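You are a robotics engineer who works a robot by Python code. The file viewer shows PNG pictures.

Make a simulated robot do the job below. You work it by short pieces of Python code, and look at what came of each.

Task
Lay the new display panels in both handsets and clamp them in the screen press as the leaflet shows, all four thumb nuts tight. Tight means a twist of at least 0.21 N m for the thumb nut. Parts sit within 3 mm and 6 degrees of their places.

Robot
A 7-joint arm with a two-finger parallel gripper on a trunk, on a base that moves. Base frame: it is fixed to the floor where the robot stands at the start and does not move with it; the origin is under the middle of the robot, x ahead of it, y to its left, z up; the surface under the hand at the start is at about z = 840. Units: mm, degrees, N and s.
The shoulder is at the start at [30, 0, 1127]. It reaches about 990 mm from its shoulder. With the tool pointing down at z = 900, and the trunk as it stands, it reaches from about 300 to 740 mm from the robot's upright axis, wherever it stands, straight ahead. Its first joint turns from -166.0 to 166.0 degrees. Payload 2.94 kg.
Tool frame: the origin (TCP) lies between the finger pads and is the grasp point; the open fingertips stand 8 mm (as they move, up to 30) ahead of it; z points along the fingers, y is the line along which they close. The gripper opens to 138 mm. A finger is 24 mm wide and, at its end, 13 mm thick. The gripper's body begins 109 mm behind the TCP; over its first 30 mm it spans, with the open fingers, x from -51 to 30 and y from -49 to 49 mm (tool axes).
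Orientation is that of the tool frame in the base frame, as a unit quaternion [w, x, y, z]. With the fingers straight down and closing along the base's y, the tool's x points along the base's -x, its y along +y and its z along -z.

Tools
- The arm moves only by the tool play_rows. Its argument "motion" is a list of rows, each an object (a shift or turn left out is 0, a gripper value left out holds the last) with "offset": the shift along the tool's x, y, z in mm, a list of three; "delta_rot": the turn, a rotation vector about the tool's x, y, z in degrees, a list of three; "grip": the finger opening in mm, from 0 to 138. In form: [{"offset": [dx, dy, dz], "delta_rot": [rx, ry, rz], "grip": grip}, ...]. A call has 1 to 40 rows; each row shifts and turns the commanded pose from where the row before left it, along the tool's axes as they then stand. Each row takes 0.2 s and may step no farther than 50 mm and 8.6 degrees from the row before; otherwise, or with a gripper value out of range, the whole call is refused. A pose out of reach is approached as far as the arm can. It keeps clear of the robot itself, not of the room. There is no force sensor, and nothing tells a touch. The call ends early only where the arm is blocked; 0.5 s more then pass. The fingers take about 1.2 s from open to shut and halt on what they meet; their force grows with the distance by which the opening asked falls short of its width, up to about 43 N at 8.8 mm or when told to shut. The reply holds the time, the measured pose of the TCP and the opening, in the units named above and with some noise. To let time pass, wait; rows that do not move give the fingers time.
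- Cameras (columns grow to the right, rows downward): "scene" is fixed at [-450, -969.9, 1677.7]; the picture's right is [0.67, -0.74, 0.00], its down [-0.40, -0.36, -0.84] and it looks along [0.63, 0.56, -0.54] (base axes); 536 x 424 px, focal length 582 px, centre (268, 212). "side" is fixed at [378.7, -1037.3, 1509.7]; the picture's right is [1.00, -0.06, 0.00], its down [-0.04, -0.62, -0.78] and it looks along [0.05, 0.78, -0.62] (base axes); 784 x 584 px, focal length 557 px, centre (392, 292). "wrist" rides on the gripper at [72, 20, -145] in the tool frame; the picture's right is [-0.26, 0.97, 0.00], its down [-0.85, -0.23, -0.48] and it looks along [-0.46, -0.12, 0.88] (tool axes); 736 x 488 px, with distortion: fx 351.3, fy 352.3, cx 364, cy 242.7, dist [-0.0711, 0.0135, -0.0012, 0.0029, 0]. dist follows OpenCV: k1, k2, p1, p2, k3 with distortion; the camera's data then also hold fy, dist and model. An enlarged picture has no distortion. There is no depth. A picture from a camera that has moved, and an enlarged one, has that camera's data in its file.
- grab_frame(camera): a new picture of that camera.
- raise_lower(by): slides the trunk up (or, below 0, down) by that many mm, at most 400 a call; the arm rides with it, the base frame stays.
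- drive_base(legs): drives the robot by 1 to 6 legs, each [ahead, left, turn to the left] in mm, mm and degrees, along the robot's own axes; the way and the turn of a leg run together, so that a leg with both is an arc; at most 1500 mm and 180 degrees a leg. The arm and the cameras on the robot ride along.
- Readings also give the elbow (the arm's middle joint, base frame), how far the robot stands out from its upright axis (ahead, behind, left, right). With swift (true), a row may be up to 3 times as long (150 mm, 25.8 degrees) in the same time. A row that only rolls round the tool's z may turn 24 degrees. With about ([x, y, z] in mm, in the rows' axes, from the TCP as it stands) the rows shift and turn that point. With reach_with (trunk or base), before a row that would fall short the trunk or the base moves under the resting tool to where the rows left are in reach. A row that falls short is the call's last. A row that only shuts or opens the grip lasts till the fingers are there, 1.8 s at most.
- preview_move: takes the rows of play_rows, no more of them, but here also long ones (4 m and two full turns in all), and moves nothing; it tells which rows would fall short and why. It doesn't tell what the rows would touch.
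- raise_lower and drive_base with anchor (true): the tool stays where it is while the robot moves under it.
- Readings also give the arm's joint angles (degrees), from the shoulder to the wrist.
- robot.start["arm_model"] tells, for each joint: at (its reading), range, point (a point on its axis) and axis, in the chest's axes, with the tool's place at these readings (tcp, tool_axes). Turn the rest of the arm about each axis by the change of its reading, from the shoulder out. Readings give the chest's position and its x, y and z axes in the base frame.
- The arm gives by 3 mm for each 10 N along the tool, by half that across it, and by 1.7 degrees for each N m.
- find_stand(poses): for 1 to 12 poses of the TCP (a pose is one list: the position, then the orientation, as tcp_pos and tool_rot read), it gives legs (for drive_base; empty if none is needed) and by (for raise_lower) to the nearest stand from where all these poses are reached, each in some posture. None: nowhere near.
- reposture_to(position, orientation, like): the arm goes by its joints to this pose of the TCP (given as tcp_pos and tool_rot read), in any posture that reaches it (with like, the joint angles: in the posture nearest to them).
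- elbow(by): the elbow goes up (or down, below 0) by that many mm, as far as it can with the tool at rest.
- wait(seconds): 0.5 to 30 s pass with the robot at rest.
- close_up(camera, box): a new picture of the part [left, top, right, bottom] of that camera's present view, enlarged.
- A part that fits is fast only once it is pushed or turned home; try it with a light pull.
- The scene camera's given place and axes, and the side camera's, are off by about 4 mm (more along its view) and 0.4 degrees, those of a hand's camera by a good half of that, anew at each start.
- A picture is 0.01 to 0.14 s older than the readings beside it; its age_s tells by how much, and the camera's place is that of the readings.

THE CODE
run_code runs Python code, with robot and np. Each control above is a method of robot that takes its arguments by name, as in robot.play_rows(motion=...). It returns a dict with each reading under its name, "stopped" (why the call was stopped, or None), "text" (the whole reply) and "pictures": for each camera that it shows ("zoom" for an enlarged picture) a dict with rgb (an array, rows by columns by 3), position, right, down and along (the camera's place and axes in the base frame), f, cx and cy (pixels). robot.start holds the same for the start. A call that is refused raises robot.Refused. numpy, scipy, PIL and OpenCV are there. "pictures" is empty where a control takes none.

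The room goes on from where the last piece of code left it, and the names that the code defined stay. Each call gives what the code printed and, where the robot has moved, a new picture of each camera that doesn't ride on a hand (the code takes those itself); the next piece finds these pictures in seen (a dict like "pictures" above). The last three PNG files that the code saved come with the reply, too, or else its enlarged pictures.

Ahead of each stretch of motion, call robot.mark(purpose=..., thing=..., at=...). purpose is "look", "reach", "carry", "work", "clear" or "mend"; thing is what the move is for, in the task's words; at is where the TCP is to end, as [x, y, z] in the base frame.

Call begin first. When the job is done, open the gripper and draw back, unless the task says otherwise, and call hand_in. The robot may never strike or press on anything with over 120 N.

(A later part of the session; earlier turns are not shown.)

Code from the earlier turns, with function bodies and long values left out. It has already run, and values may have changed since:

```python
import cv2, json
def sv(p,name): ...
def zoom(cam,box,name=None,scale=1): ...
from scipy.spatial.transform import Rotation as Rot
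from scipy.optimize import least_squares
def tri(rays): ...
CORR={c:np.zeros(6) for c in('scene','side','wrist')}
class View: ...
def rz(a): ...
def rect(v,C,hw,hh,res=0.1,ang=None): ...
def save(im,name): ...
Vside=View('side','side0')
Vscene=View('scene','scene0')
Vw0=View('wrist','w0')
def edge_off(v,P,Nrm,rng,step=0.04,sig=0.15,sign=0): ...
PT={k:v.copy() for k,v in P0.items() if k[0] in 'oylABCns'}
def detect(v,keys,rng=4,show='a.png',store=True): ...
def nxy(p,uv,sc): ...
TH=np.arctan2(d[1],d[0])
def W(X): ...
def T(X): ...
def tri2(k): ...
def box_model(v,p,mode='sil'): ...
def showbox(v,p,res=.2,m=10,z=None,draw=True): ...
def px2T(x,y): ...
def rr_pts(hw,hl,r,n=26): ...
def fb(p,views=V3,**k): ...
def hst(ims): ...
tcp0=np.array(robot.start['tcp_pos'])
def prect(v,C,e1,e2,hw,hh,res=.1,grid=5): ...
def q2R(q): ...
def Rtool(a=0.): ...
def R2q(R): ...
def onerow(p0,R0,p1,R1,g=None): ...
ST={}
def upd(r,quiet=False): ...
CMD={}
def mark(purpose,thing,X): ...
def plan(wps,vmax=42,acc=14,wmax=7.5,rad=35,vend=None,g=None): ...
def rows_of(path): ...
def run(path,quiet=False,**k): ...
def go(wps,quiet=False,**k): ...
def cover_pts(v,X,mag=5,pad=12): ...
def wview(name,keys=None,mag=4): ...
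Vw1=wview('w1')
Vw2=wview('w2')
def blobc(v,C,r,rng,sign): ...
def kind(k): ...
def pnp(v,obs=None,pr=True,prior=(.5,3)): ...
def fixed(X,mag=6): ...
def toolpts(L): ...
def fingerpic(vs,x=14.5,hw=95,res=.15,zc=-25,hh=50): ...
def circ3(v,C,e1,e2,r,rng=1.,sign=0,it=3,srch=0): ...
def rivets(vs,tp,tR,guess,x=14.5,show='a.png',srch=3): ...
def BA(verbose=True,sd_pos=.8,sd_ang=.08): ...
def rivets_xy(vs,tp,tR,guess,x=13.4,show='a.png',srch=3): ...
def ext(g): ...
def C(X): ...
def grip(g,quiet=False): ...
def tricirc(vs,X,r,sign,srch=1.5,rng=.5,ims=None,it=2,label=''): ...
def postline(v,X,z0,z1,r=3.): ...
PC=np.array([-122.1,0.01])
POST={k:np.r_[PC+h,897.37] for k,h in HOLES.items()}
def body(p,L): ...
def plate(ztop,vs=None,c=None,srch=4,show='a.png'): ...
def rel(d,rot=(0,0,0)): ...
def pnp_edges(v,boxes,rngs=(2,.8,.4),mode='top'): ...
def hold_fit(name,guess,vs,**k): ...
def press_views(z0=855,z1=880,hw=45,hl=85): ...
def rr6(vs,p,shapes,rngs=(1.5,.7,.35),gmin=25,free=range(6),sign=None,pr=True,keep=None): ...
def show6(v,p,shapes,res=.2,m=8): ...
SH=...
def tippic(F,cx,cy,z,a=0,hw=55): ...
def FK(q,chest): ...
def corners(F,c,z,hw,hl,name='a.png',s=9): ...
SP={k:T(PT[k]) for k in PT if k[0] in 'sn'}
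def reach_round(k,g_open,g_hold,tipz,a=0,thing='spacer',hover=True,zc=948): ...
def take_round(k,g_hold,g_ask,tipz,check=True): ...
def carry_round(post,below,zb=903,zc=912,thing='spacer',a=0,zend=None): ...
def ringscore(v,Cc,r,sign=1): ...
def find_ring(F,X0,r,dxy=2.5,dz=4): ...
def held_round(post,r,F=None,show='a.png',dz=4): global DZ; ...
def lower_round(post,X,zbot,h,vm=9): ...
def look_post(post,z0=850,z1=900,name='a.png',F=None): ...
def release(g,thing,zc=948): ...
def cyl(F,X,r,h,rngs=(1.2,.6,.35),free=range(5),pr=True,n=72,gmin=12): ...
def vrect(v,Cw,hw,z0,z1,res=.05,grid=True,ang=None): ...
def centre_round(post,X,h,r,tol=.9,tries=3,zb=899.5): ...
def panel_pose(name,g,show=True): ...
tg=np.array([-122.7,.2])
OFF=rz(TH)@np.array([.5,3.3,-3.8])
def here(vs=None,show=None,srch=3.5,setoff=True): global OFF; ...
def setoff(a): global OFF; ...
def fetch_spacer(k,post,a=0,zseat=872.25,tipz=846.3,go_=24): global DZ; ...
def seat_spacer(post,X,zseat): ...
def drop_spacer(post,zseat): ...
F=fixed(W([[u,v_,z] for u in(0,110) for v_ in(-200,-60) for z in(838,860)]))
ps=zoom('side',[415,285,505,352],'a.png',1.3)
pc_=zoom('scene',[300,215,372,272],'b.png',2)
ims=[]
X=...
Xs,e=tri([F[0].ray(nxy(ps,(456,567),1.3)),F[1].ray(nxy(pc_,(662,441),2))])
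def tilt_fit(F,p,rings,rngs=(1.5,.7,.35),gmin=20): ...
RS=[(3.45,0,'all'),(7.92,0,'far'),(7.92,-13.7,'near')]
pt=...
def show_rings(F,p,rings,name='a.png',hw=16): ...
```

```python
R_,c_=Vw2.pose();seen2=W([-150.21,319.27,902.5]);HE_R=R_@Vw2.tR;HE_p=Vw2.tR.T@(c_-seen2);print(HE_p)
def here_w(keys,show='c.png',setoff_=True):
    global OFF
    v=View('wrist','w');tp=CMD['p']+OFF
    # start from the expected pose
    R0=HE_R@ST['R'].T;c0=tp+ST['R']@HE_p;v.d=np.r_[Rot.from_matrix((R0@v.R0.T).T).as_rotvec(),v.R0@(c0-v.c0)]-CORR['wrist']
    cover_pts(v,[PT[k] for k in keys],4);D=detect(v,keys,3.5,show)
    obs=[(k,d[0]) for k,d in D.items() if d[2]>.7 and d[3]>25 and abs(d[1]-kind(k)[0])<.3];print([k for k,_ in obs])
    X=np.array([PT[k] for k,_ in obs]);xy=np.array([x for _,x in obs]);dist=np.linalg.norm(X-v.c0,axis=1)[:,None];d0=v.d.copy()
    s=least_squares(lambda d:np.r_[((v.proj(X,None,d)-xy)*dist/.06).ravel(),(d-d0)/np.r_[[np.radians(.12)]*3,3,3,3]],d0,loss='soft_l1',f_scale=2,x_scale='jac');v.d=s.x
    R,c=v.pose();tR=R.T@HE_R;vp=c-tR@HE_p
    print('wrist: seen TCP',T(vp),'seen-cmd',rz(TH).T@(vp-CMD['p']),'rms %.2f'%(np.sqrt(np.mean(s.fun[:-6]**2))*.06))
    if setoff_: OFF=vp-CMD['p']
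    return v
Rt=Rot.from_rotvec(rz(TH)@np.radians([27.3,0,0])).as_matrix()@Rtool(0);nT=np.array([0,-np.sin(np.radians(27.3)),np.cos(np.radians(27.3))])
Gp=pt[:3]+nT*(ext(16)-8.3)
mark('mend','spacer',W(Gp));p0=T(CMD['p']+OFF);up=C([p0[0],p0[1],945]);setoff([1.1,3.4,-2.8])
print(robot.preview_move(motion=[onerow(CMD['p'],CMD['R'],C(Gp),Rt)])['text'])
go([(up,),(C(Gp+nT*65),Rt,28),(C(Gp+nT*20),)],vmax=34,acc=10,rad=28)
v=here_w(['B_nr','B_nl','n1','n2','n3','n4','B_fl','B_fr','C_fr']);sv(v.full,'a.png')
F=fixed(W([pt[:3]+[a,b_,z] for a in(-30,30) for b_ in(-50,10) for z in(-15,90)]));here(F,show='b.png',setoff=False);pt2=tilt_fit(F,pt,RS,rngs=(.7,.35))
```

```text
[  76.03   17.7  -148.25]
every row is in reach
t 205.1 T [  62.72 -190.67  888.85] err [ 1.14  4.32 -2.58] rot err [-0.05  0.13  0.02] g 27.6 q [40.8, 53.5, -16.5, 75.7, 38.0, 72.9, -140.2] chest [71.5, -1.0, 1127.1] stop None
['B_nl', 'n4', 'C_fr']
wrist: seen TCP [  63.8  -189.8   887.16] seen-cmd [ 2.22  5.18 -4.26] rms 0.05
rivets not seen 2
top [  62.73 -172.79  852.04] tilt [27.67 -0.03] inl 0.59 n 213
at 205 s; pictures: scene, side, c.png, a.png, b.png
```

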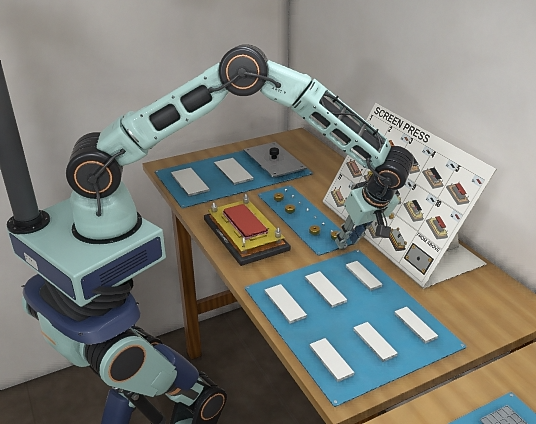

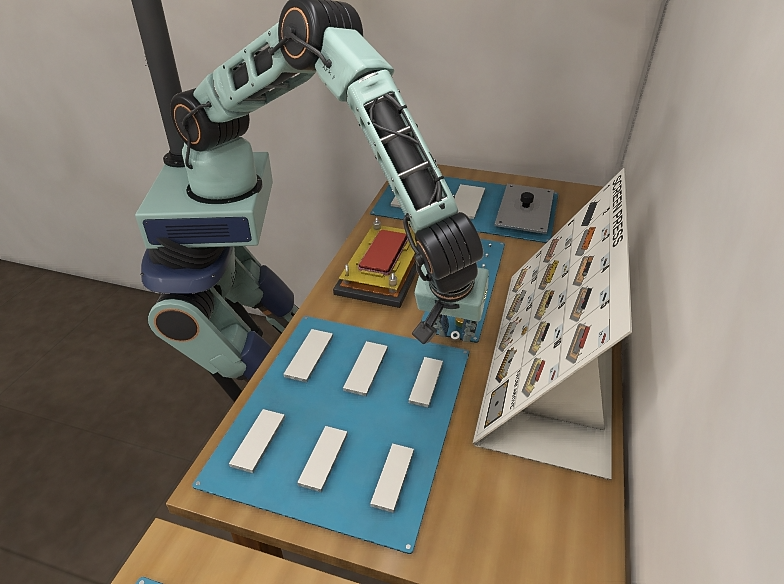

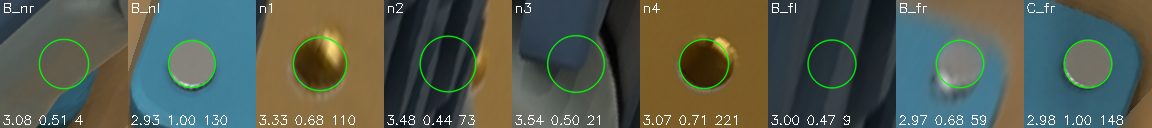

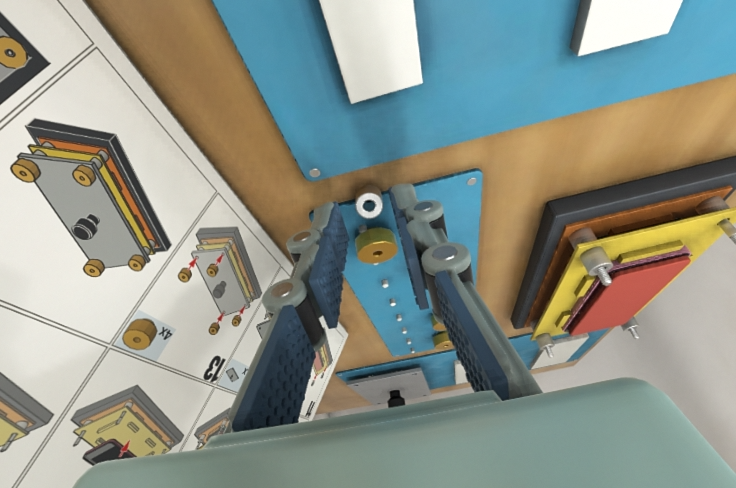

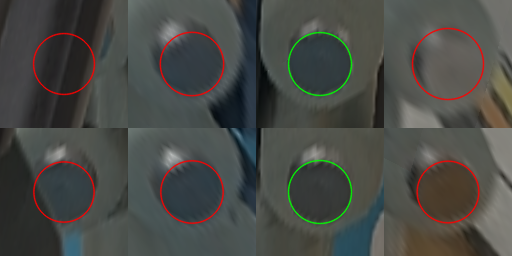

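```python
setoff([1.9,4.8,-3.9])
go([(C(Gp),)],vmax=6,acc=3)
v=here_w(['B_nr','B_nl','n1','n2','n3','n4','B_fl','B_fr','C_fr'])
s0=T(CMD['p']+OFF);print(s0-Gp)
v.cover(W([pt[:3]+[a,b_,0] for a in(-20,20) for b_ in(-15,15)]),5);sv(v.tiles[-1],'a.png')
if np.abs(s0-Gp).max()<2.2:
    grip(8)
    v=View('wrist');v.cover(W([pt[:3]+[a,b_,0] for a in(-20,20) for b_ in(-15,15)]),5);sv(v.tiles[-1],'b.png')
```

```text
t 206.4 T [  60.46 -183.81  874.32] err [-0.32  3.41 -0.44] rot err [ 0.06  0.09 -0.09] g 27.6 q [40.5, 54.2, -15.9, 77.2, 38.4, 70.7, -140.8] chest [71.4, -1.0, 1127.1] stop None
['B_nl', 'C_fr']
wrist: seen TCP [  62.19 -182.32  871.46] seen-cmd [ 1.41  4.9  -3.3 ] rms 0.01
[-0.49  0.1   0.6 ]
t 207.6 T [  60.55 -183.78  874.42] err [-0.22  3.44 -0.34] rot err [ 0.06  0.09 -0.09] g 14.9 q [40.5, 54.1, -15.9, 77.2, 38.4, 70.7, -140.8] chest [71.4, -1.0, 1127.1] stop None
at 208 s; pictures: scene, side, c.png, a.png, b.png
```

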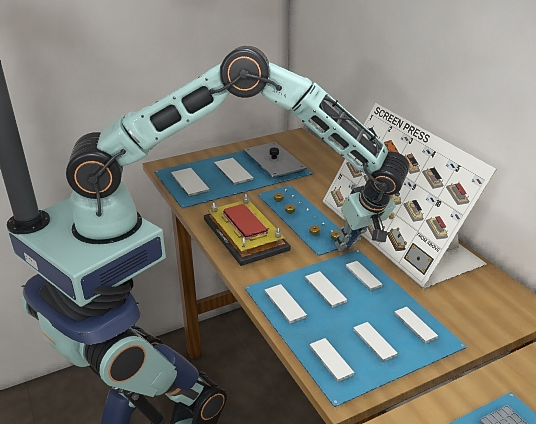

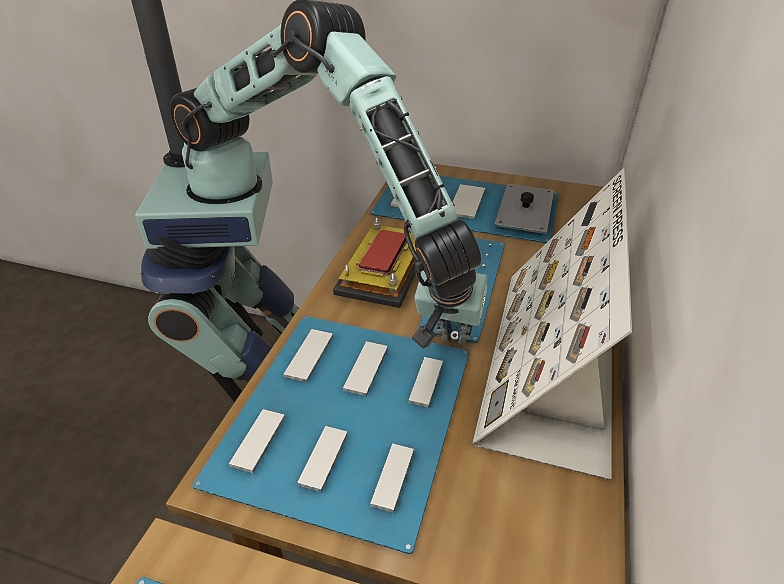

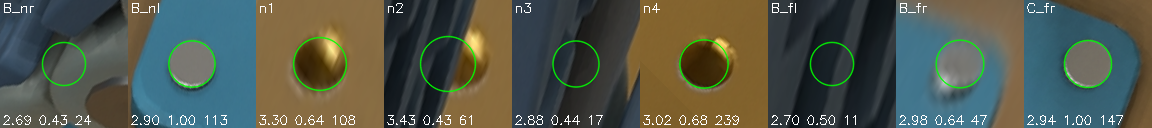

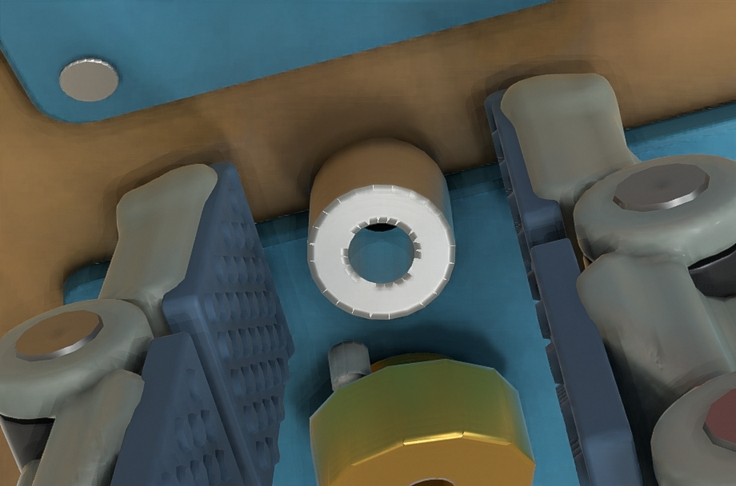

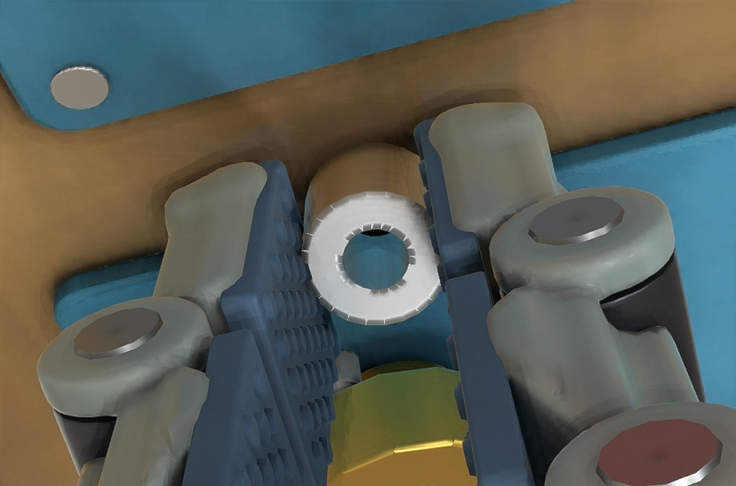

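```python
DZ=ext(16)-7.8;below=DZ+13.7;P=POST['nl'];mark('carry','spacer',W([P[0],P[1],873.3+below]))
s0=T(CMD['p']+OFF);up=C(s0+[0,0,32]);setoff([1.2,3.6,-2.6])
go([(up,),(C([-110,-135,916+below]),Rtool(0)),(C([P[0],P[1],917+below]),),(C([P[0],P[1],904+below]),)],vmax=30,acc=8,rad=28)
assert ST['g']>13
X,s0=held_round('nl',3.4)
F=fixed(W([X+[a,b_,z] for a in(-20,20) for b_ in(-15,15) for z in(-20,10)]));pt=tilt_fit(F,[*X,0,0],RS);show_rings(F,pt,RS,'b.png')
```

```text
t 210.8 T [-170.05  -88.48  939.33] err [-0.67  5.23 -2.5 ] rot err [ 0.07  0.09 -0.01] g 14.9 q [5.8, 7.2, -30.8, 139.3, 6.5, 34.7, -111.1] chest [71.5, -1.1, 1126.6] stop None
seen TCP [-168.01  -88.34  937.95] tip z 908.69 seen-cmd [ 1.37  5.37 -3.88] half gap 21.90 n 8 res 0.11
top at [-167.99  -89.32  915.13] [0.11 0.11] score 0.84 minus TCP [  0.01  -0.98 -22.82] to go [-0.19 -0.79]
top [-168.01  -89.02  914.99] tilt [-1.5   1.47] inl 0.61 n 250
at 211 s; pictures: scene, side, a.png, b.png
```

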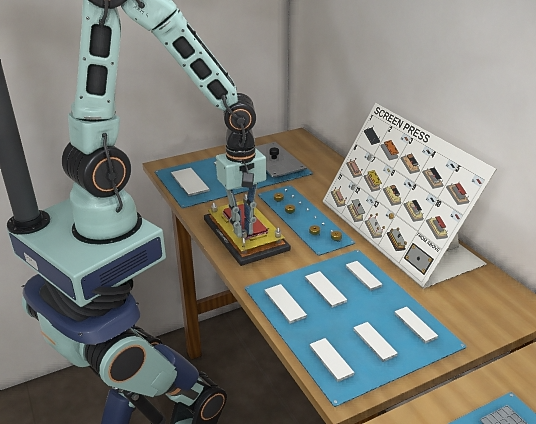

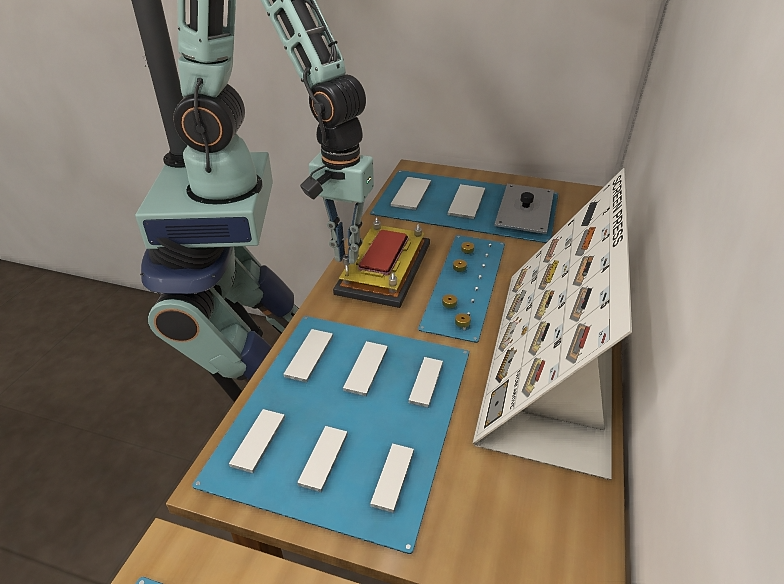

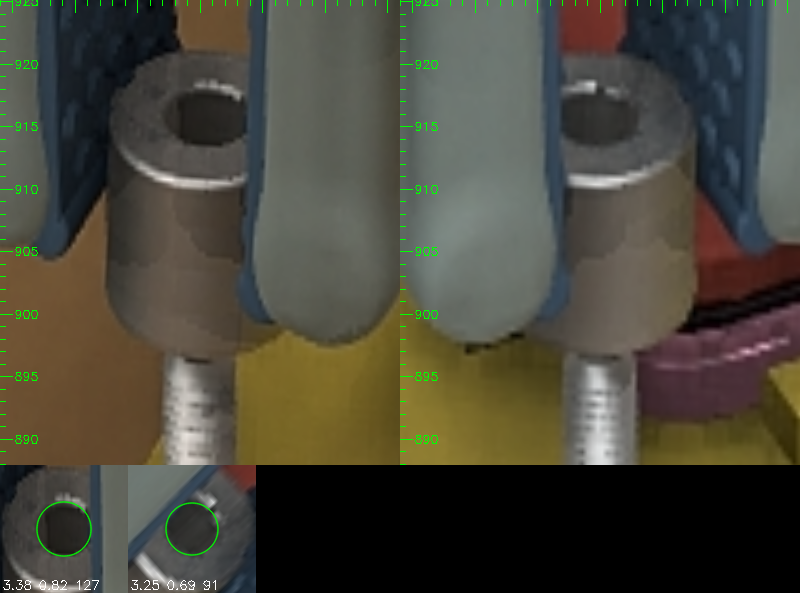

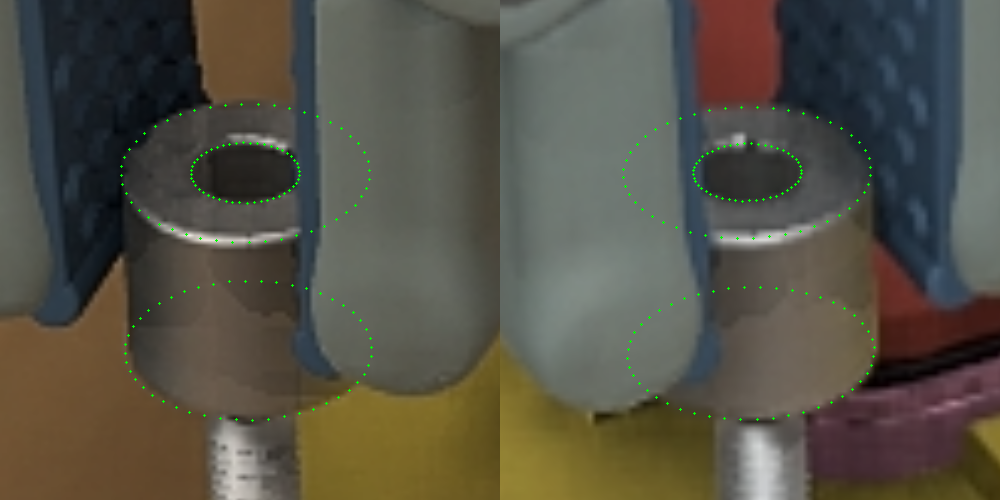

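```python
X=np.array([-168.25,-89.4,915.05])
seat_spacer('nl',X,872.25);drop_spacer('nl',872.25)
lc=np.mean([T(PT[k]) for k in PT if k[0]=='l'],0);print(lc)
save(hst([vrect(v,W(lc),22,845,900,.07) for v in(Vside,Vscene)]),'a.png')
```

```text
t 212.5 T [-169.44  -91.24  911.28] err [-0.12  3.18 -2.6 ] rot err [ 0.07  0.09 -0.01] g 14.9 q [8.4, 12.0, -28.9, 140.3, 11.9, 29.6, -116.5] chest [71.5, -1.0, 1126.6] stop None
seen TCP [-167.78  -89.85  910.98] tip z 881.73 seen-cmd [ 1.53  4.57 -2.9 ] half gap 21.90 n 8 res 0.08
spacer bottom about 874.4654630171765
cyl [-168.07  -89.56  887.46  873.67    7.92] h 13.78 inl 0.64
t 213.0 T [-169.53  -91.28  911.28] err [-0.22  3.14 -2.6 ] rot err [ 0.07  0.09 -0.01] g 24.2 q [8.4, 12.0, -28.9, 140.3, 11.9, 29.6, -116.5] chest [71.4, -1.0, 1126.6] stop None
cyl [-167.93  -90.36  885.93  872.27    7.92] h 13.66 inl 0.68
[128.3  315.5  854.37]
at 213 s; pictures: scene, side, b.png, a.png
```

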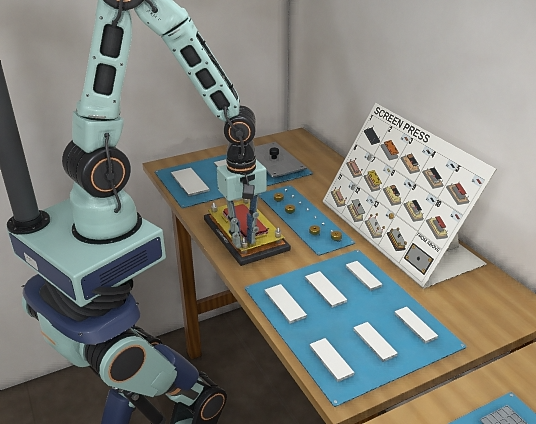

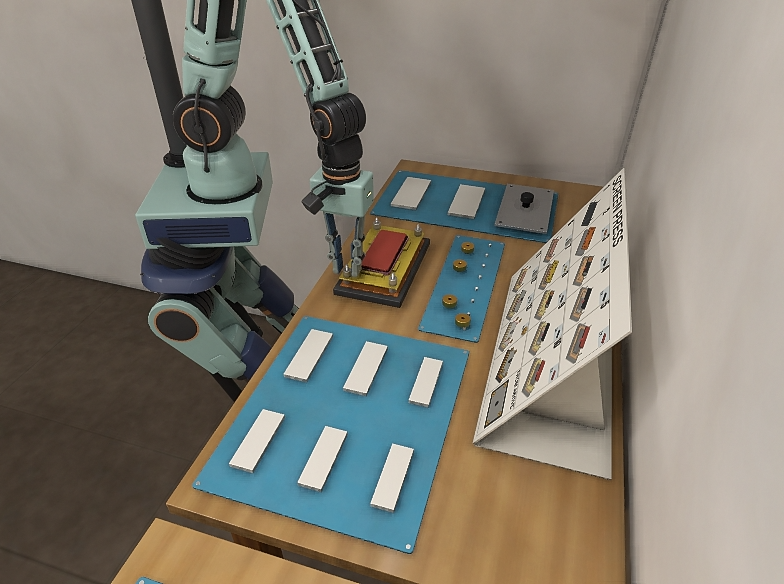

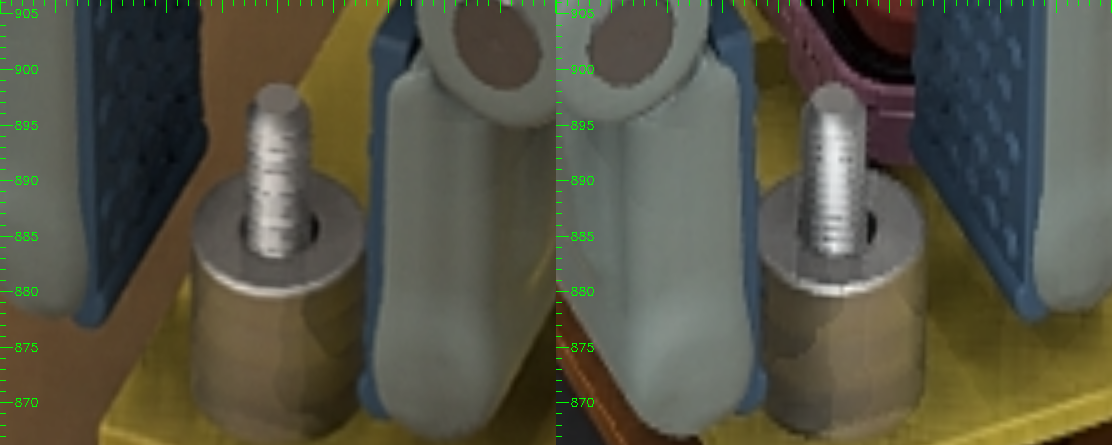

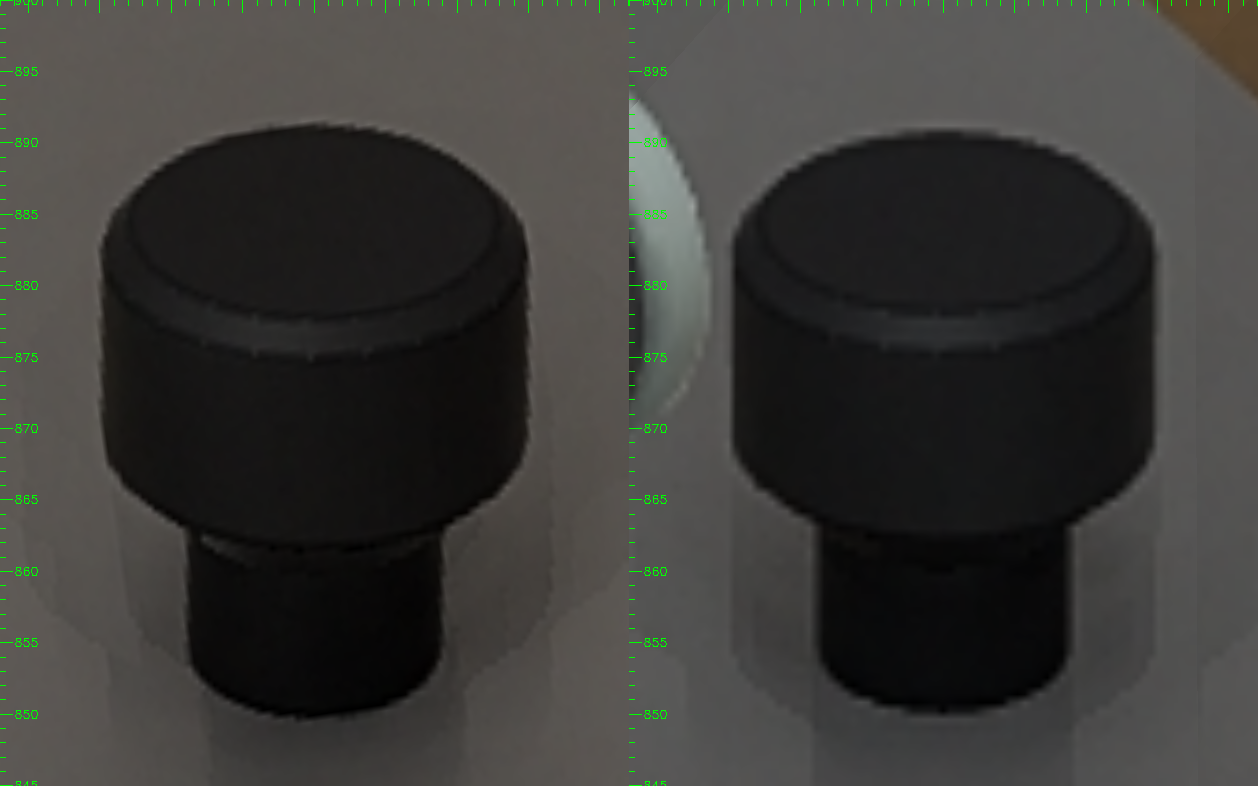

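```python
for a,b_ in[((324,201),(513,277)),((376,103),(625,169)),((425,287),(474,443))]:
    X_,e=tri([Vscene.ray((np.array(a)-[268,212])/582),Vside.ray((np.array(b_)-[392,292])/557)]);print('leaflet',T(X_),np.round(e,1))
mark('reach','lid of the screen press',W([lc[0],lc[1],892]));p0=T(CMD['p']+OFF);up=C([p0[0],p0[1],950]);setoff([1.4,3.6,-3.5])
go([(up,),(C([0,270,955]),Rtool(0),44),(C([lc[0],lc[1],950]),),(C([lc[0],lc[1],921]),)],vmax=38,acc=11,rad=30)
F=here(show='c.png')
F2=press_views(868,890,60,104)
for k in POST: cyl(F2,[*POST[k][:2],886],7.92,13.7,free=[0,1,2,3])
rr6(F2,[*tg,884.7,0,0,0],SH['pad'],rngs=(1,.5,.3))
zoom('side',[335,215,435,290],'b.png',1.5)
```

```text
leaflet [136.24  37.4  844.47] [0.5 0.5]
leaflet [ 286.25   40.62 1100.76] [0.4 0.4]
leaflet [ 135.6  -383.13  845.89] [1.1 1.1]
t 217.4 T [126.45 314.22 923.8 ] err [-0.44  2.32 -0.7 ] rot err [ 0.16  0.03 -0.01] g 43.8 q [-14.0, 60.1, -13.1, 49.6, 12.1, 71.2, -65.8] chest [71.4, -1.0, 1126.6] stop None
seen TCP [127.24 315.94 921.91] tip z 892.04 seen-cmd [ 0.34  4.04 -2.59] half gap 37.01 n 8 res 0.11
cyl [-167.73   89.89  886.05  872.34    7.92] h 13.71 inl 0.81
cyl [-75.93  90.32 885.5  872.31   7.92] h 13.19 inl 0.80
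cyl [-167.94  -90.51  886.04  872.31    7.92] h 13.73 inl 0.86
cyl [-76.54 -90.   886.06 872.31   7.92] h 13.75 inl 0.97
pose [-123.16   -0.05  885.02    0.     -0.24   -0.09] inl 0.91 n 342
at 217 s; pictures: scene, side, c.png, b.png
```

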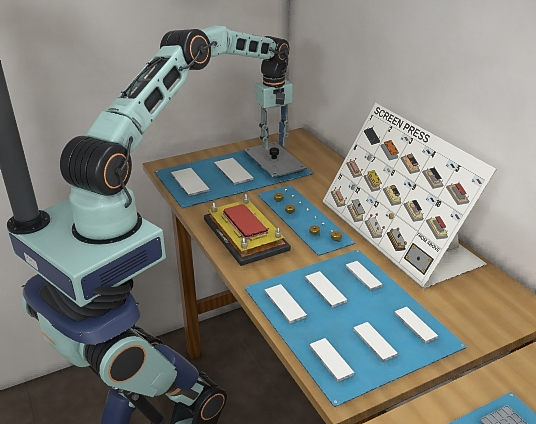

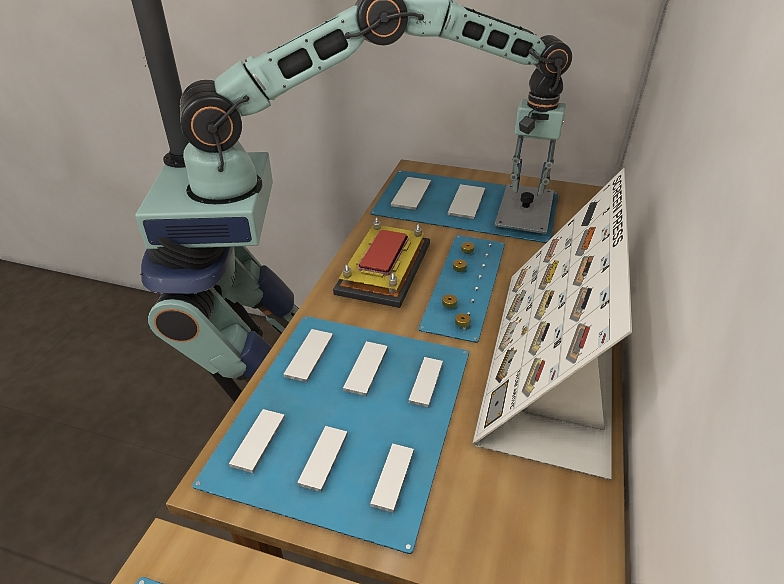

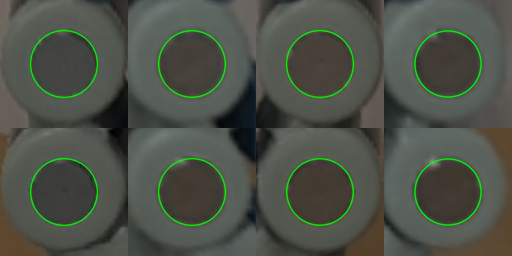

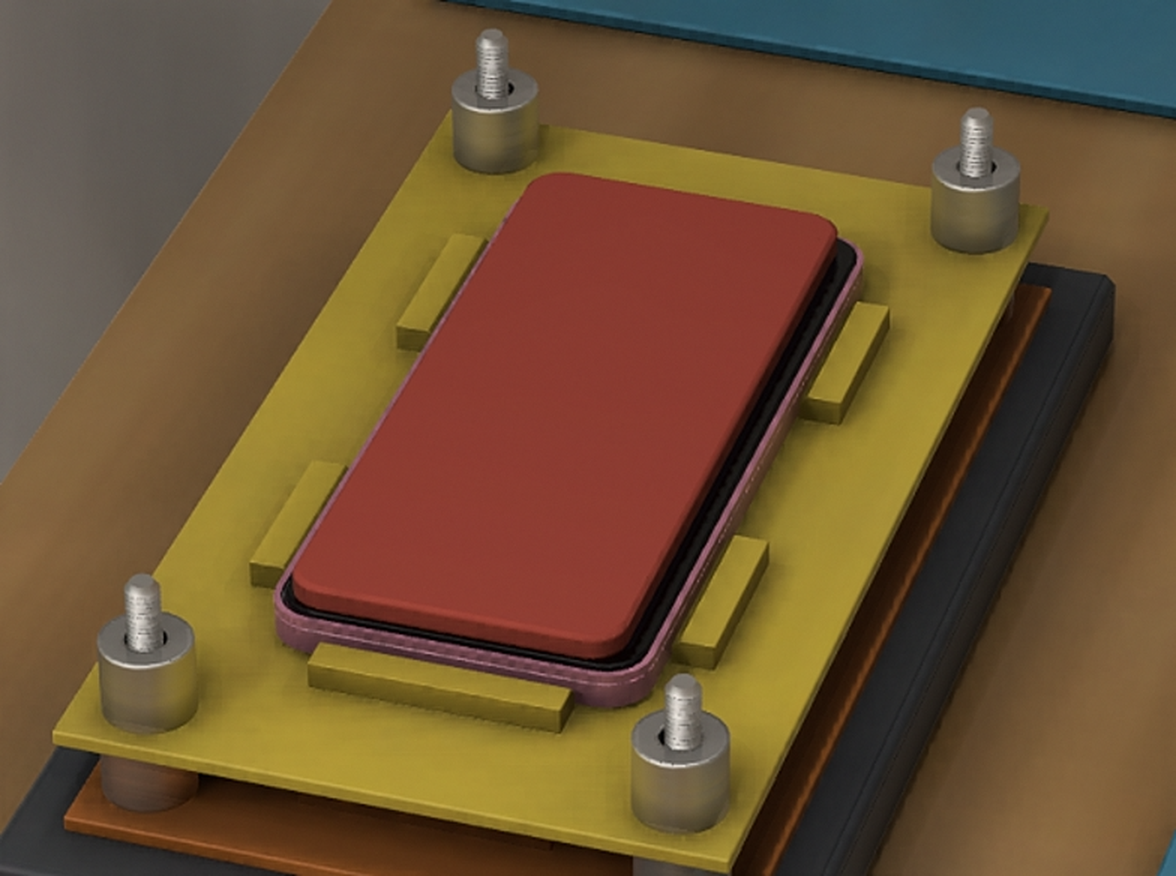

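```python
setoff([.7,3.9,-3.0])
go([(C([lc[0],lc[1],863+ext(30)]),)],vmax=12,acc=5)
grip(20);assert abs(ST['g']-30)<2
F=here();p0=T(CMD['p']+OFF);DZ=p0[2]-854.37;dv=lc[1]-p0[1];print(DZ,dv)
mark('carry','lid of the screen press',W([*PC,892+DZ]))
up=C([p0[0],p0[1],895+DZ]);setoff([1.2,3.8,-4.0])
go([(up,),(C([20,255,922+DZ]),),(C([PC[0],PC[1]-dv,924+DZ]),),(C([PC[0],PC[1]-dv,911+DZ]),)],vmax=32,acc=8,rad=30)
assert ST['g']>27
F=here();s0=T(CMD['p']+OFF);pl=plate(s0[2]-DZ,c=[s0[0],s0[1]+dv],srch=4)
```

```text
t 218.9 T [127.16 314.05 894.26] err [-0.44  2.46 -1.7 ] rot err [ 0.25 -0.04 -0.17] g 43.8 q [-14.6, 62.3, -14.7, 50.6, 14.1, 68.4, -66.9] chest [71.0, -1.0, 1127.0] stop None
t 219.6 T [126.99 314.2  894.26] err [-0.61  2.61 -1.7 ] rot err [ 0.25 -0.04 -0.17] g 29.7 q [-14.6, 62.3, -14.7, 50.6, 14.1, 68.4, -66.9] chest [71.0, -1.0, 1127.0] stop None
seen TCP [128.62 314.89 893.06] tip z 863.12 seen-cmd [ 1.02  3.29 -2.89] half gap 29.21 n 8 res 0.15
38.69108885934634 0.6078424091061265
t 223.7 T [-122.12   -0.25  951.05] err [ 1.18  4.15 -2.65] rot err [ 0.03 -0.16 -0.17] g 29.7 q [-3.9, 10.0, -23.8, 132.4, 6.4, 38.6, -93.8] chest [71.2, -0.6, 1126.7] stop None
seen TCP [-121.52    0.64  949.62] tip z 919.68 seen-cmd [ 1.78  5.03 -4.07] half gap 29.17 n 8 res 0.09
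plate: off [0.47 0.91] top z 910.94 rot [-0.22  0.07 -0.01] n 7 res 0.04
at 224 s; pictures: scene, side, a.png
```

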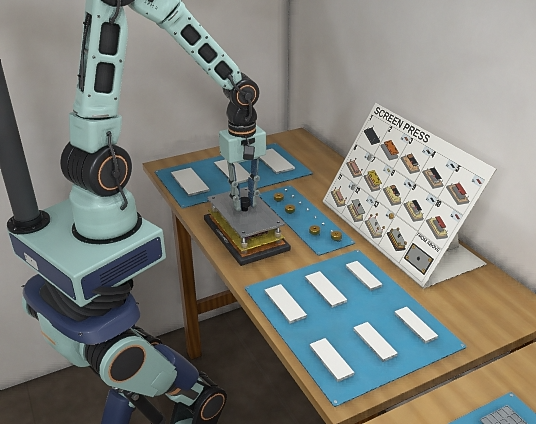

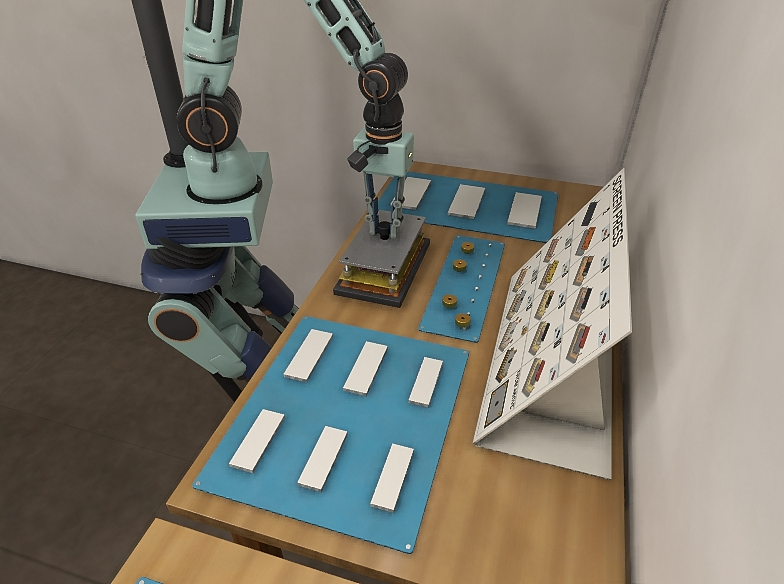

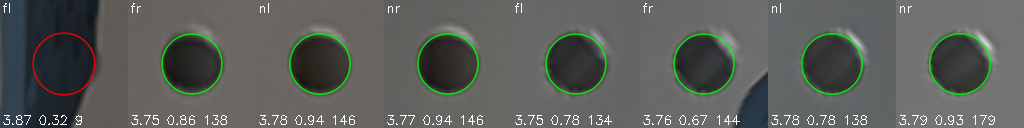

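```python
go([rel([-.4,-.4,-5]),rel([-.4,-.4,891.9-pl[2]])],vmax=5,acc=2.5,rad=1)
F=press_views(885,975,60,104);here(F,srch=4.5);s0=T(CMD['p']+OFF);print(s0[2]-DZ)
SH['lid']=[(0,0,58.08,102.15,.5,0,-5.7,0)]
pl=rr6(F,[*PC,s0[2]-DZ,0,0,0],SH['lid'],rngs=(2,1,.5,.35))
save(hst([vrect(v,W(POST[k]),12,872,902,.05) for k in('nl','nr') for v in F][:3]),'b.png')
```

```text
t 225.2 T [-122.58   -0.43  932.62] err [ 1.12  4.37 -2.  ] rot err [ 0.03 -0.16 -0.17] g 29.7 q [-2.9, 12.6, -23.0, 133.3, 8.4, 35.3, -95.7] chest [71.3, -0.7, 1126.7] stop None
seen TCP [-121.75    0.53  931.14] tip z 901.19 seen-cmd [ 1.95  5.33 -3.48] half gap 29.17 n 8 res 0.07
892.4478073651082
pose [-121.91    1.12  892.35   -0.31    0.09    0.02] inl 0.73 n 286
at 225 s; pictures: scene, side, b.png
```

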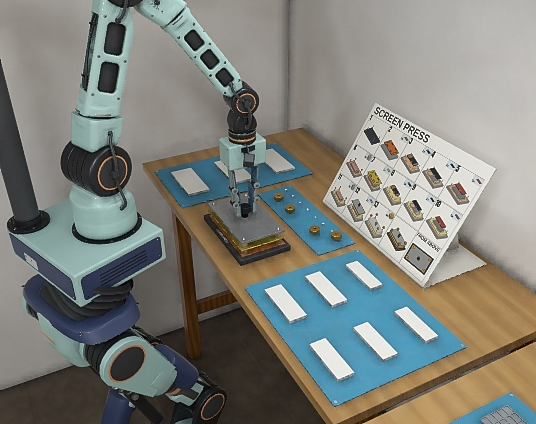

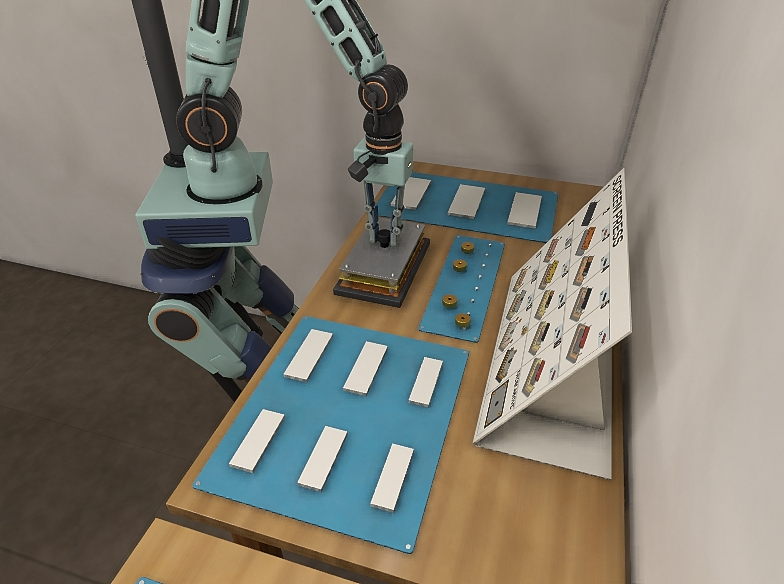

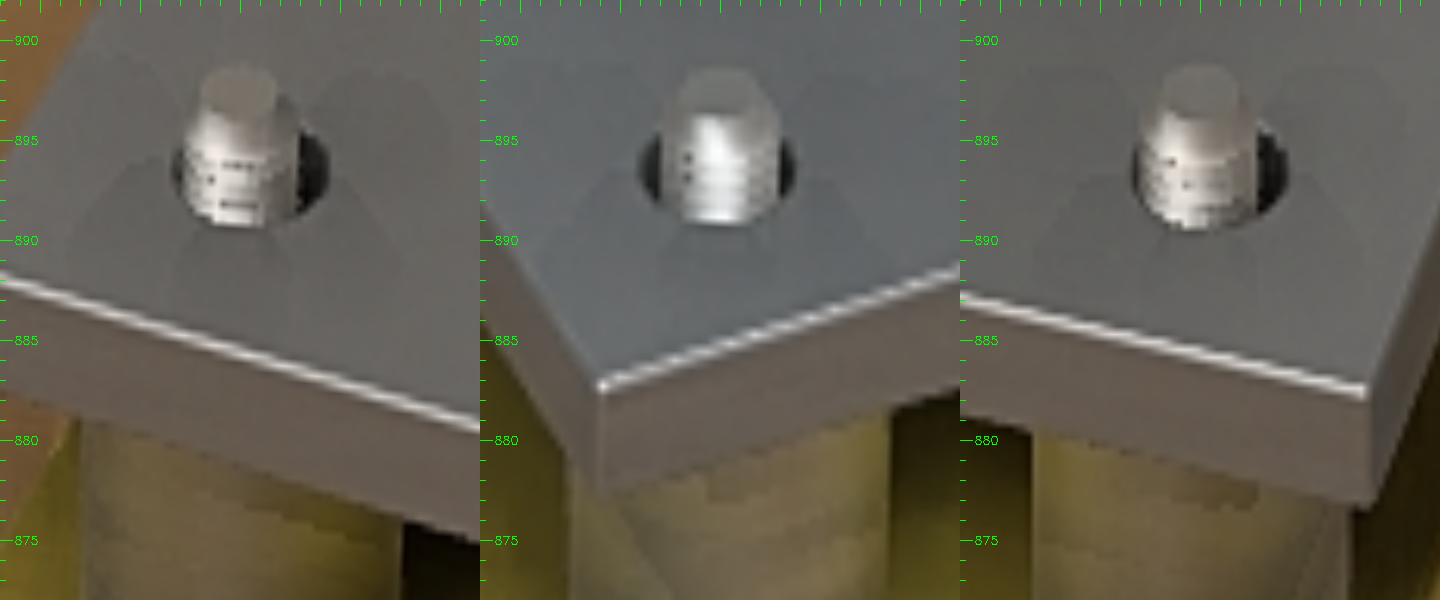

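```python
release(42,'lid of the screen press',975)
F=press_views(885,900,60,104);pl=rr6(F,[*pl[:2],891.7,0,0,0],SH['lid'],rngs=(1,.5,.35))
def poly_pts(Rf,ang,m=5):
    P=[];N=[]
    for k in range(12):
        a=np.radians(ang+30*k);n=np.array([np.cos(a),np.sin(a),0]);t=np.array([-n[1],n[0],0])
        for s in np.linspace(-2.6,2.6,m): P.append(Rf*n+s*t);N.append(n)
    return np.array(P),np.array(N)
def nut_fit(vs,p,rngs=(1,.5,.3),free=range(6),Rf=13.45,hb=11.2,gmin=15,pr=True,hole=True):
    """p: top centre, tilt u, tilt v, angle of a flat's normal (bench, deg)"""
    p=np.array(p,float);free=list(free);a=np.linspace(0,2*np.pi,36,endpoint=False);Nh=np.c_[np.cos(a),np.sin(a),0*a]
    Rb=lambda q:Rot.from_rotvec(np.radians([q[3],q[4],0])).as_matrix()@rz(np.radians(q[5]))
    for rng in rngs:
        data=[]
        for v in vs:
            L,N=poly_pts(Rf,0);Nw=N@Rb(p).T@rz(TH).T;P=W(L@Rb(p).T+p[:3]);d=v.pose()[1]-P;near=(d*Nw).sum(1)>0
            L[near,2]=-hb
            if hole: L=np.r_[L,3.3*Nh];N=np.r_[N,Nh]
            Nw=N@Rb(p).T@rz(TH).T;P=W(L@Rb(p).T+p[:3]);o,g=edge_off(v,P,Nw,rng,sig=.13);k=g>gmin
            R,c=v.pose();dd=np.c_[v.proj(P+o[:,None]*Nw),np.ones(len(P))]@R;data.append((L[k],N[k],dd[k],np.tile(c,(k.sum(),1))))
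        L,N,dd,c=[np.concatenate(x) for x in zip(*data)]
        def f(x):
            q=p.copy();q[free]=x;R=rz(TH)@Rb(q);P=W(L@Rb(q).T+q[:3]);n=R[:,2];Q=c+dd*(((P-c)@n)/(dd@n))[:,None];return np.r_[((Q-P)*(N@R.T)).sum(1),(x-p[free])*.01]
        s=least_squares(f,p[free],loss='cauchy',f_scale=max(.07,rng/6));p[free]=s.x
    q=np.sum(np.abs(s.fun)<.15)
    if pr: print('nut top',p[:3],'tilt',p[3:5],'flat %.1f'%(p[5]%30),'inl %d/%d'%(q,len(s.fun)))
    return p,q
def nut_search(vs,X,**k):
    res=[nut_fit(vs,[*X,0,0,a],free=[0,1,2,5],pr=False,rngs=(.8,.4),**k) for a in(0,7.5,15,22.5)];p=max(res,key=lambda r:r[1])[0]
    return nut_fit(vs,p,rngs=(.5,.3),**k)[0]
FN=fixed(W([SP[k]+[a,b_,z] for k in('n1','n2','n3','n4') for a in(-16,16) for b_ in(-16,16) for z in(-16,0)]))
NUT={k:nut_search(FN+[Vw1],SP[k]) for k in('n1','n2','n3','n4')}
save(hst([np.ascontiguousarray(rect(FN[0],W(NUT[k][:3]),17,17,.11)) for k in NUT]),'a.png')
# rivet half-span from the start pictures
tR0=q2R(robot.start['tool_rot']);tp0=tcp0+rz(TH)@[1,1,-1.5]
rv=rivets([Vscene,Vw0],tp0,tR0,[(-84,-70),(-83,-30)],13.4,'b.png',4)
ims=[]
for rays in rv:
    Xp,e=tri(rays);print(tR0.T@(Xp-tp0),e)
    ims.append(prect(Vside,Xp-13.4*tR0[:,0],-tR0[:,0],[0,0,1],18,12,.03,1))
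save(np.vstack(ims),'c.png')
```

```text
t 226.0 T [-122.58   -0.43  932.82] err [ 1.12  4.37 -1.8 ] rot err [ 0.03 -0.16 -0.17] g 41.7 q [-2.9, 12.7, -23.0, 133.2, 8.4, 35.3, -95.8] chest [71.0, -0.6, 1126.7] stop None
pose [-121.86    0.8   891.96   -0.08    0.11    0.03] inl 0.69 n 306
nut top [ 30.61 104.93 856.52] tilt [-0.63  0.68] flat 11.9 inl 180/294
nut top [ 27.72  35.62 856.6 ] tilt [0.14 0.19] flat 16.7 inl 219/294
nut top [ 33.01 -82.77 856.52] tilt [-0.42 -0.03] flat 24.9 inl 246/294
nut top [  67.32 -129.43  856.93] tilt [-3.23 -1.08] flat 15.9 inl 240/294
[ 13.59 -83.48 -70.35] [np.float64(0.09191367471988811), np.float64(0.0919136747198711)]
[ 13.58 -82.46 -30.37] [np.float64(0.10520909735743741), np.float64(0.10520909735744893)]
at 226 s; pictures: scene, side, a.png, b.png, c.png
```

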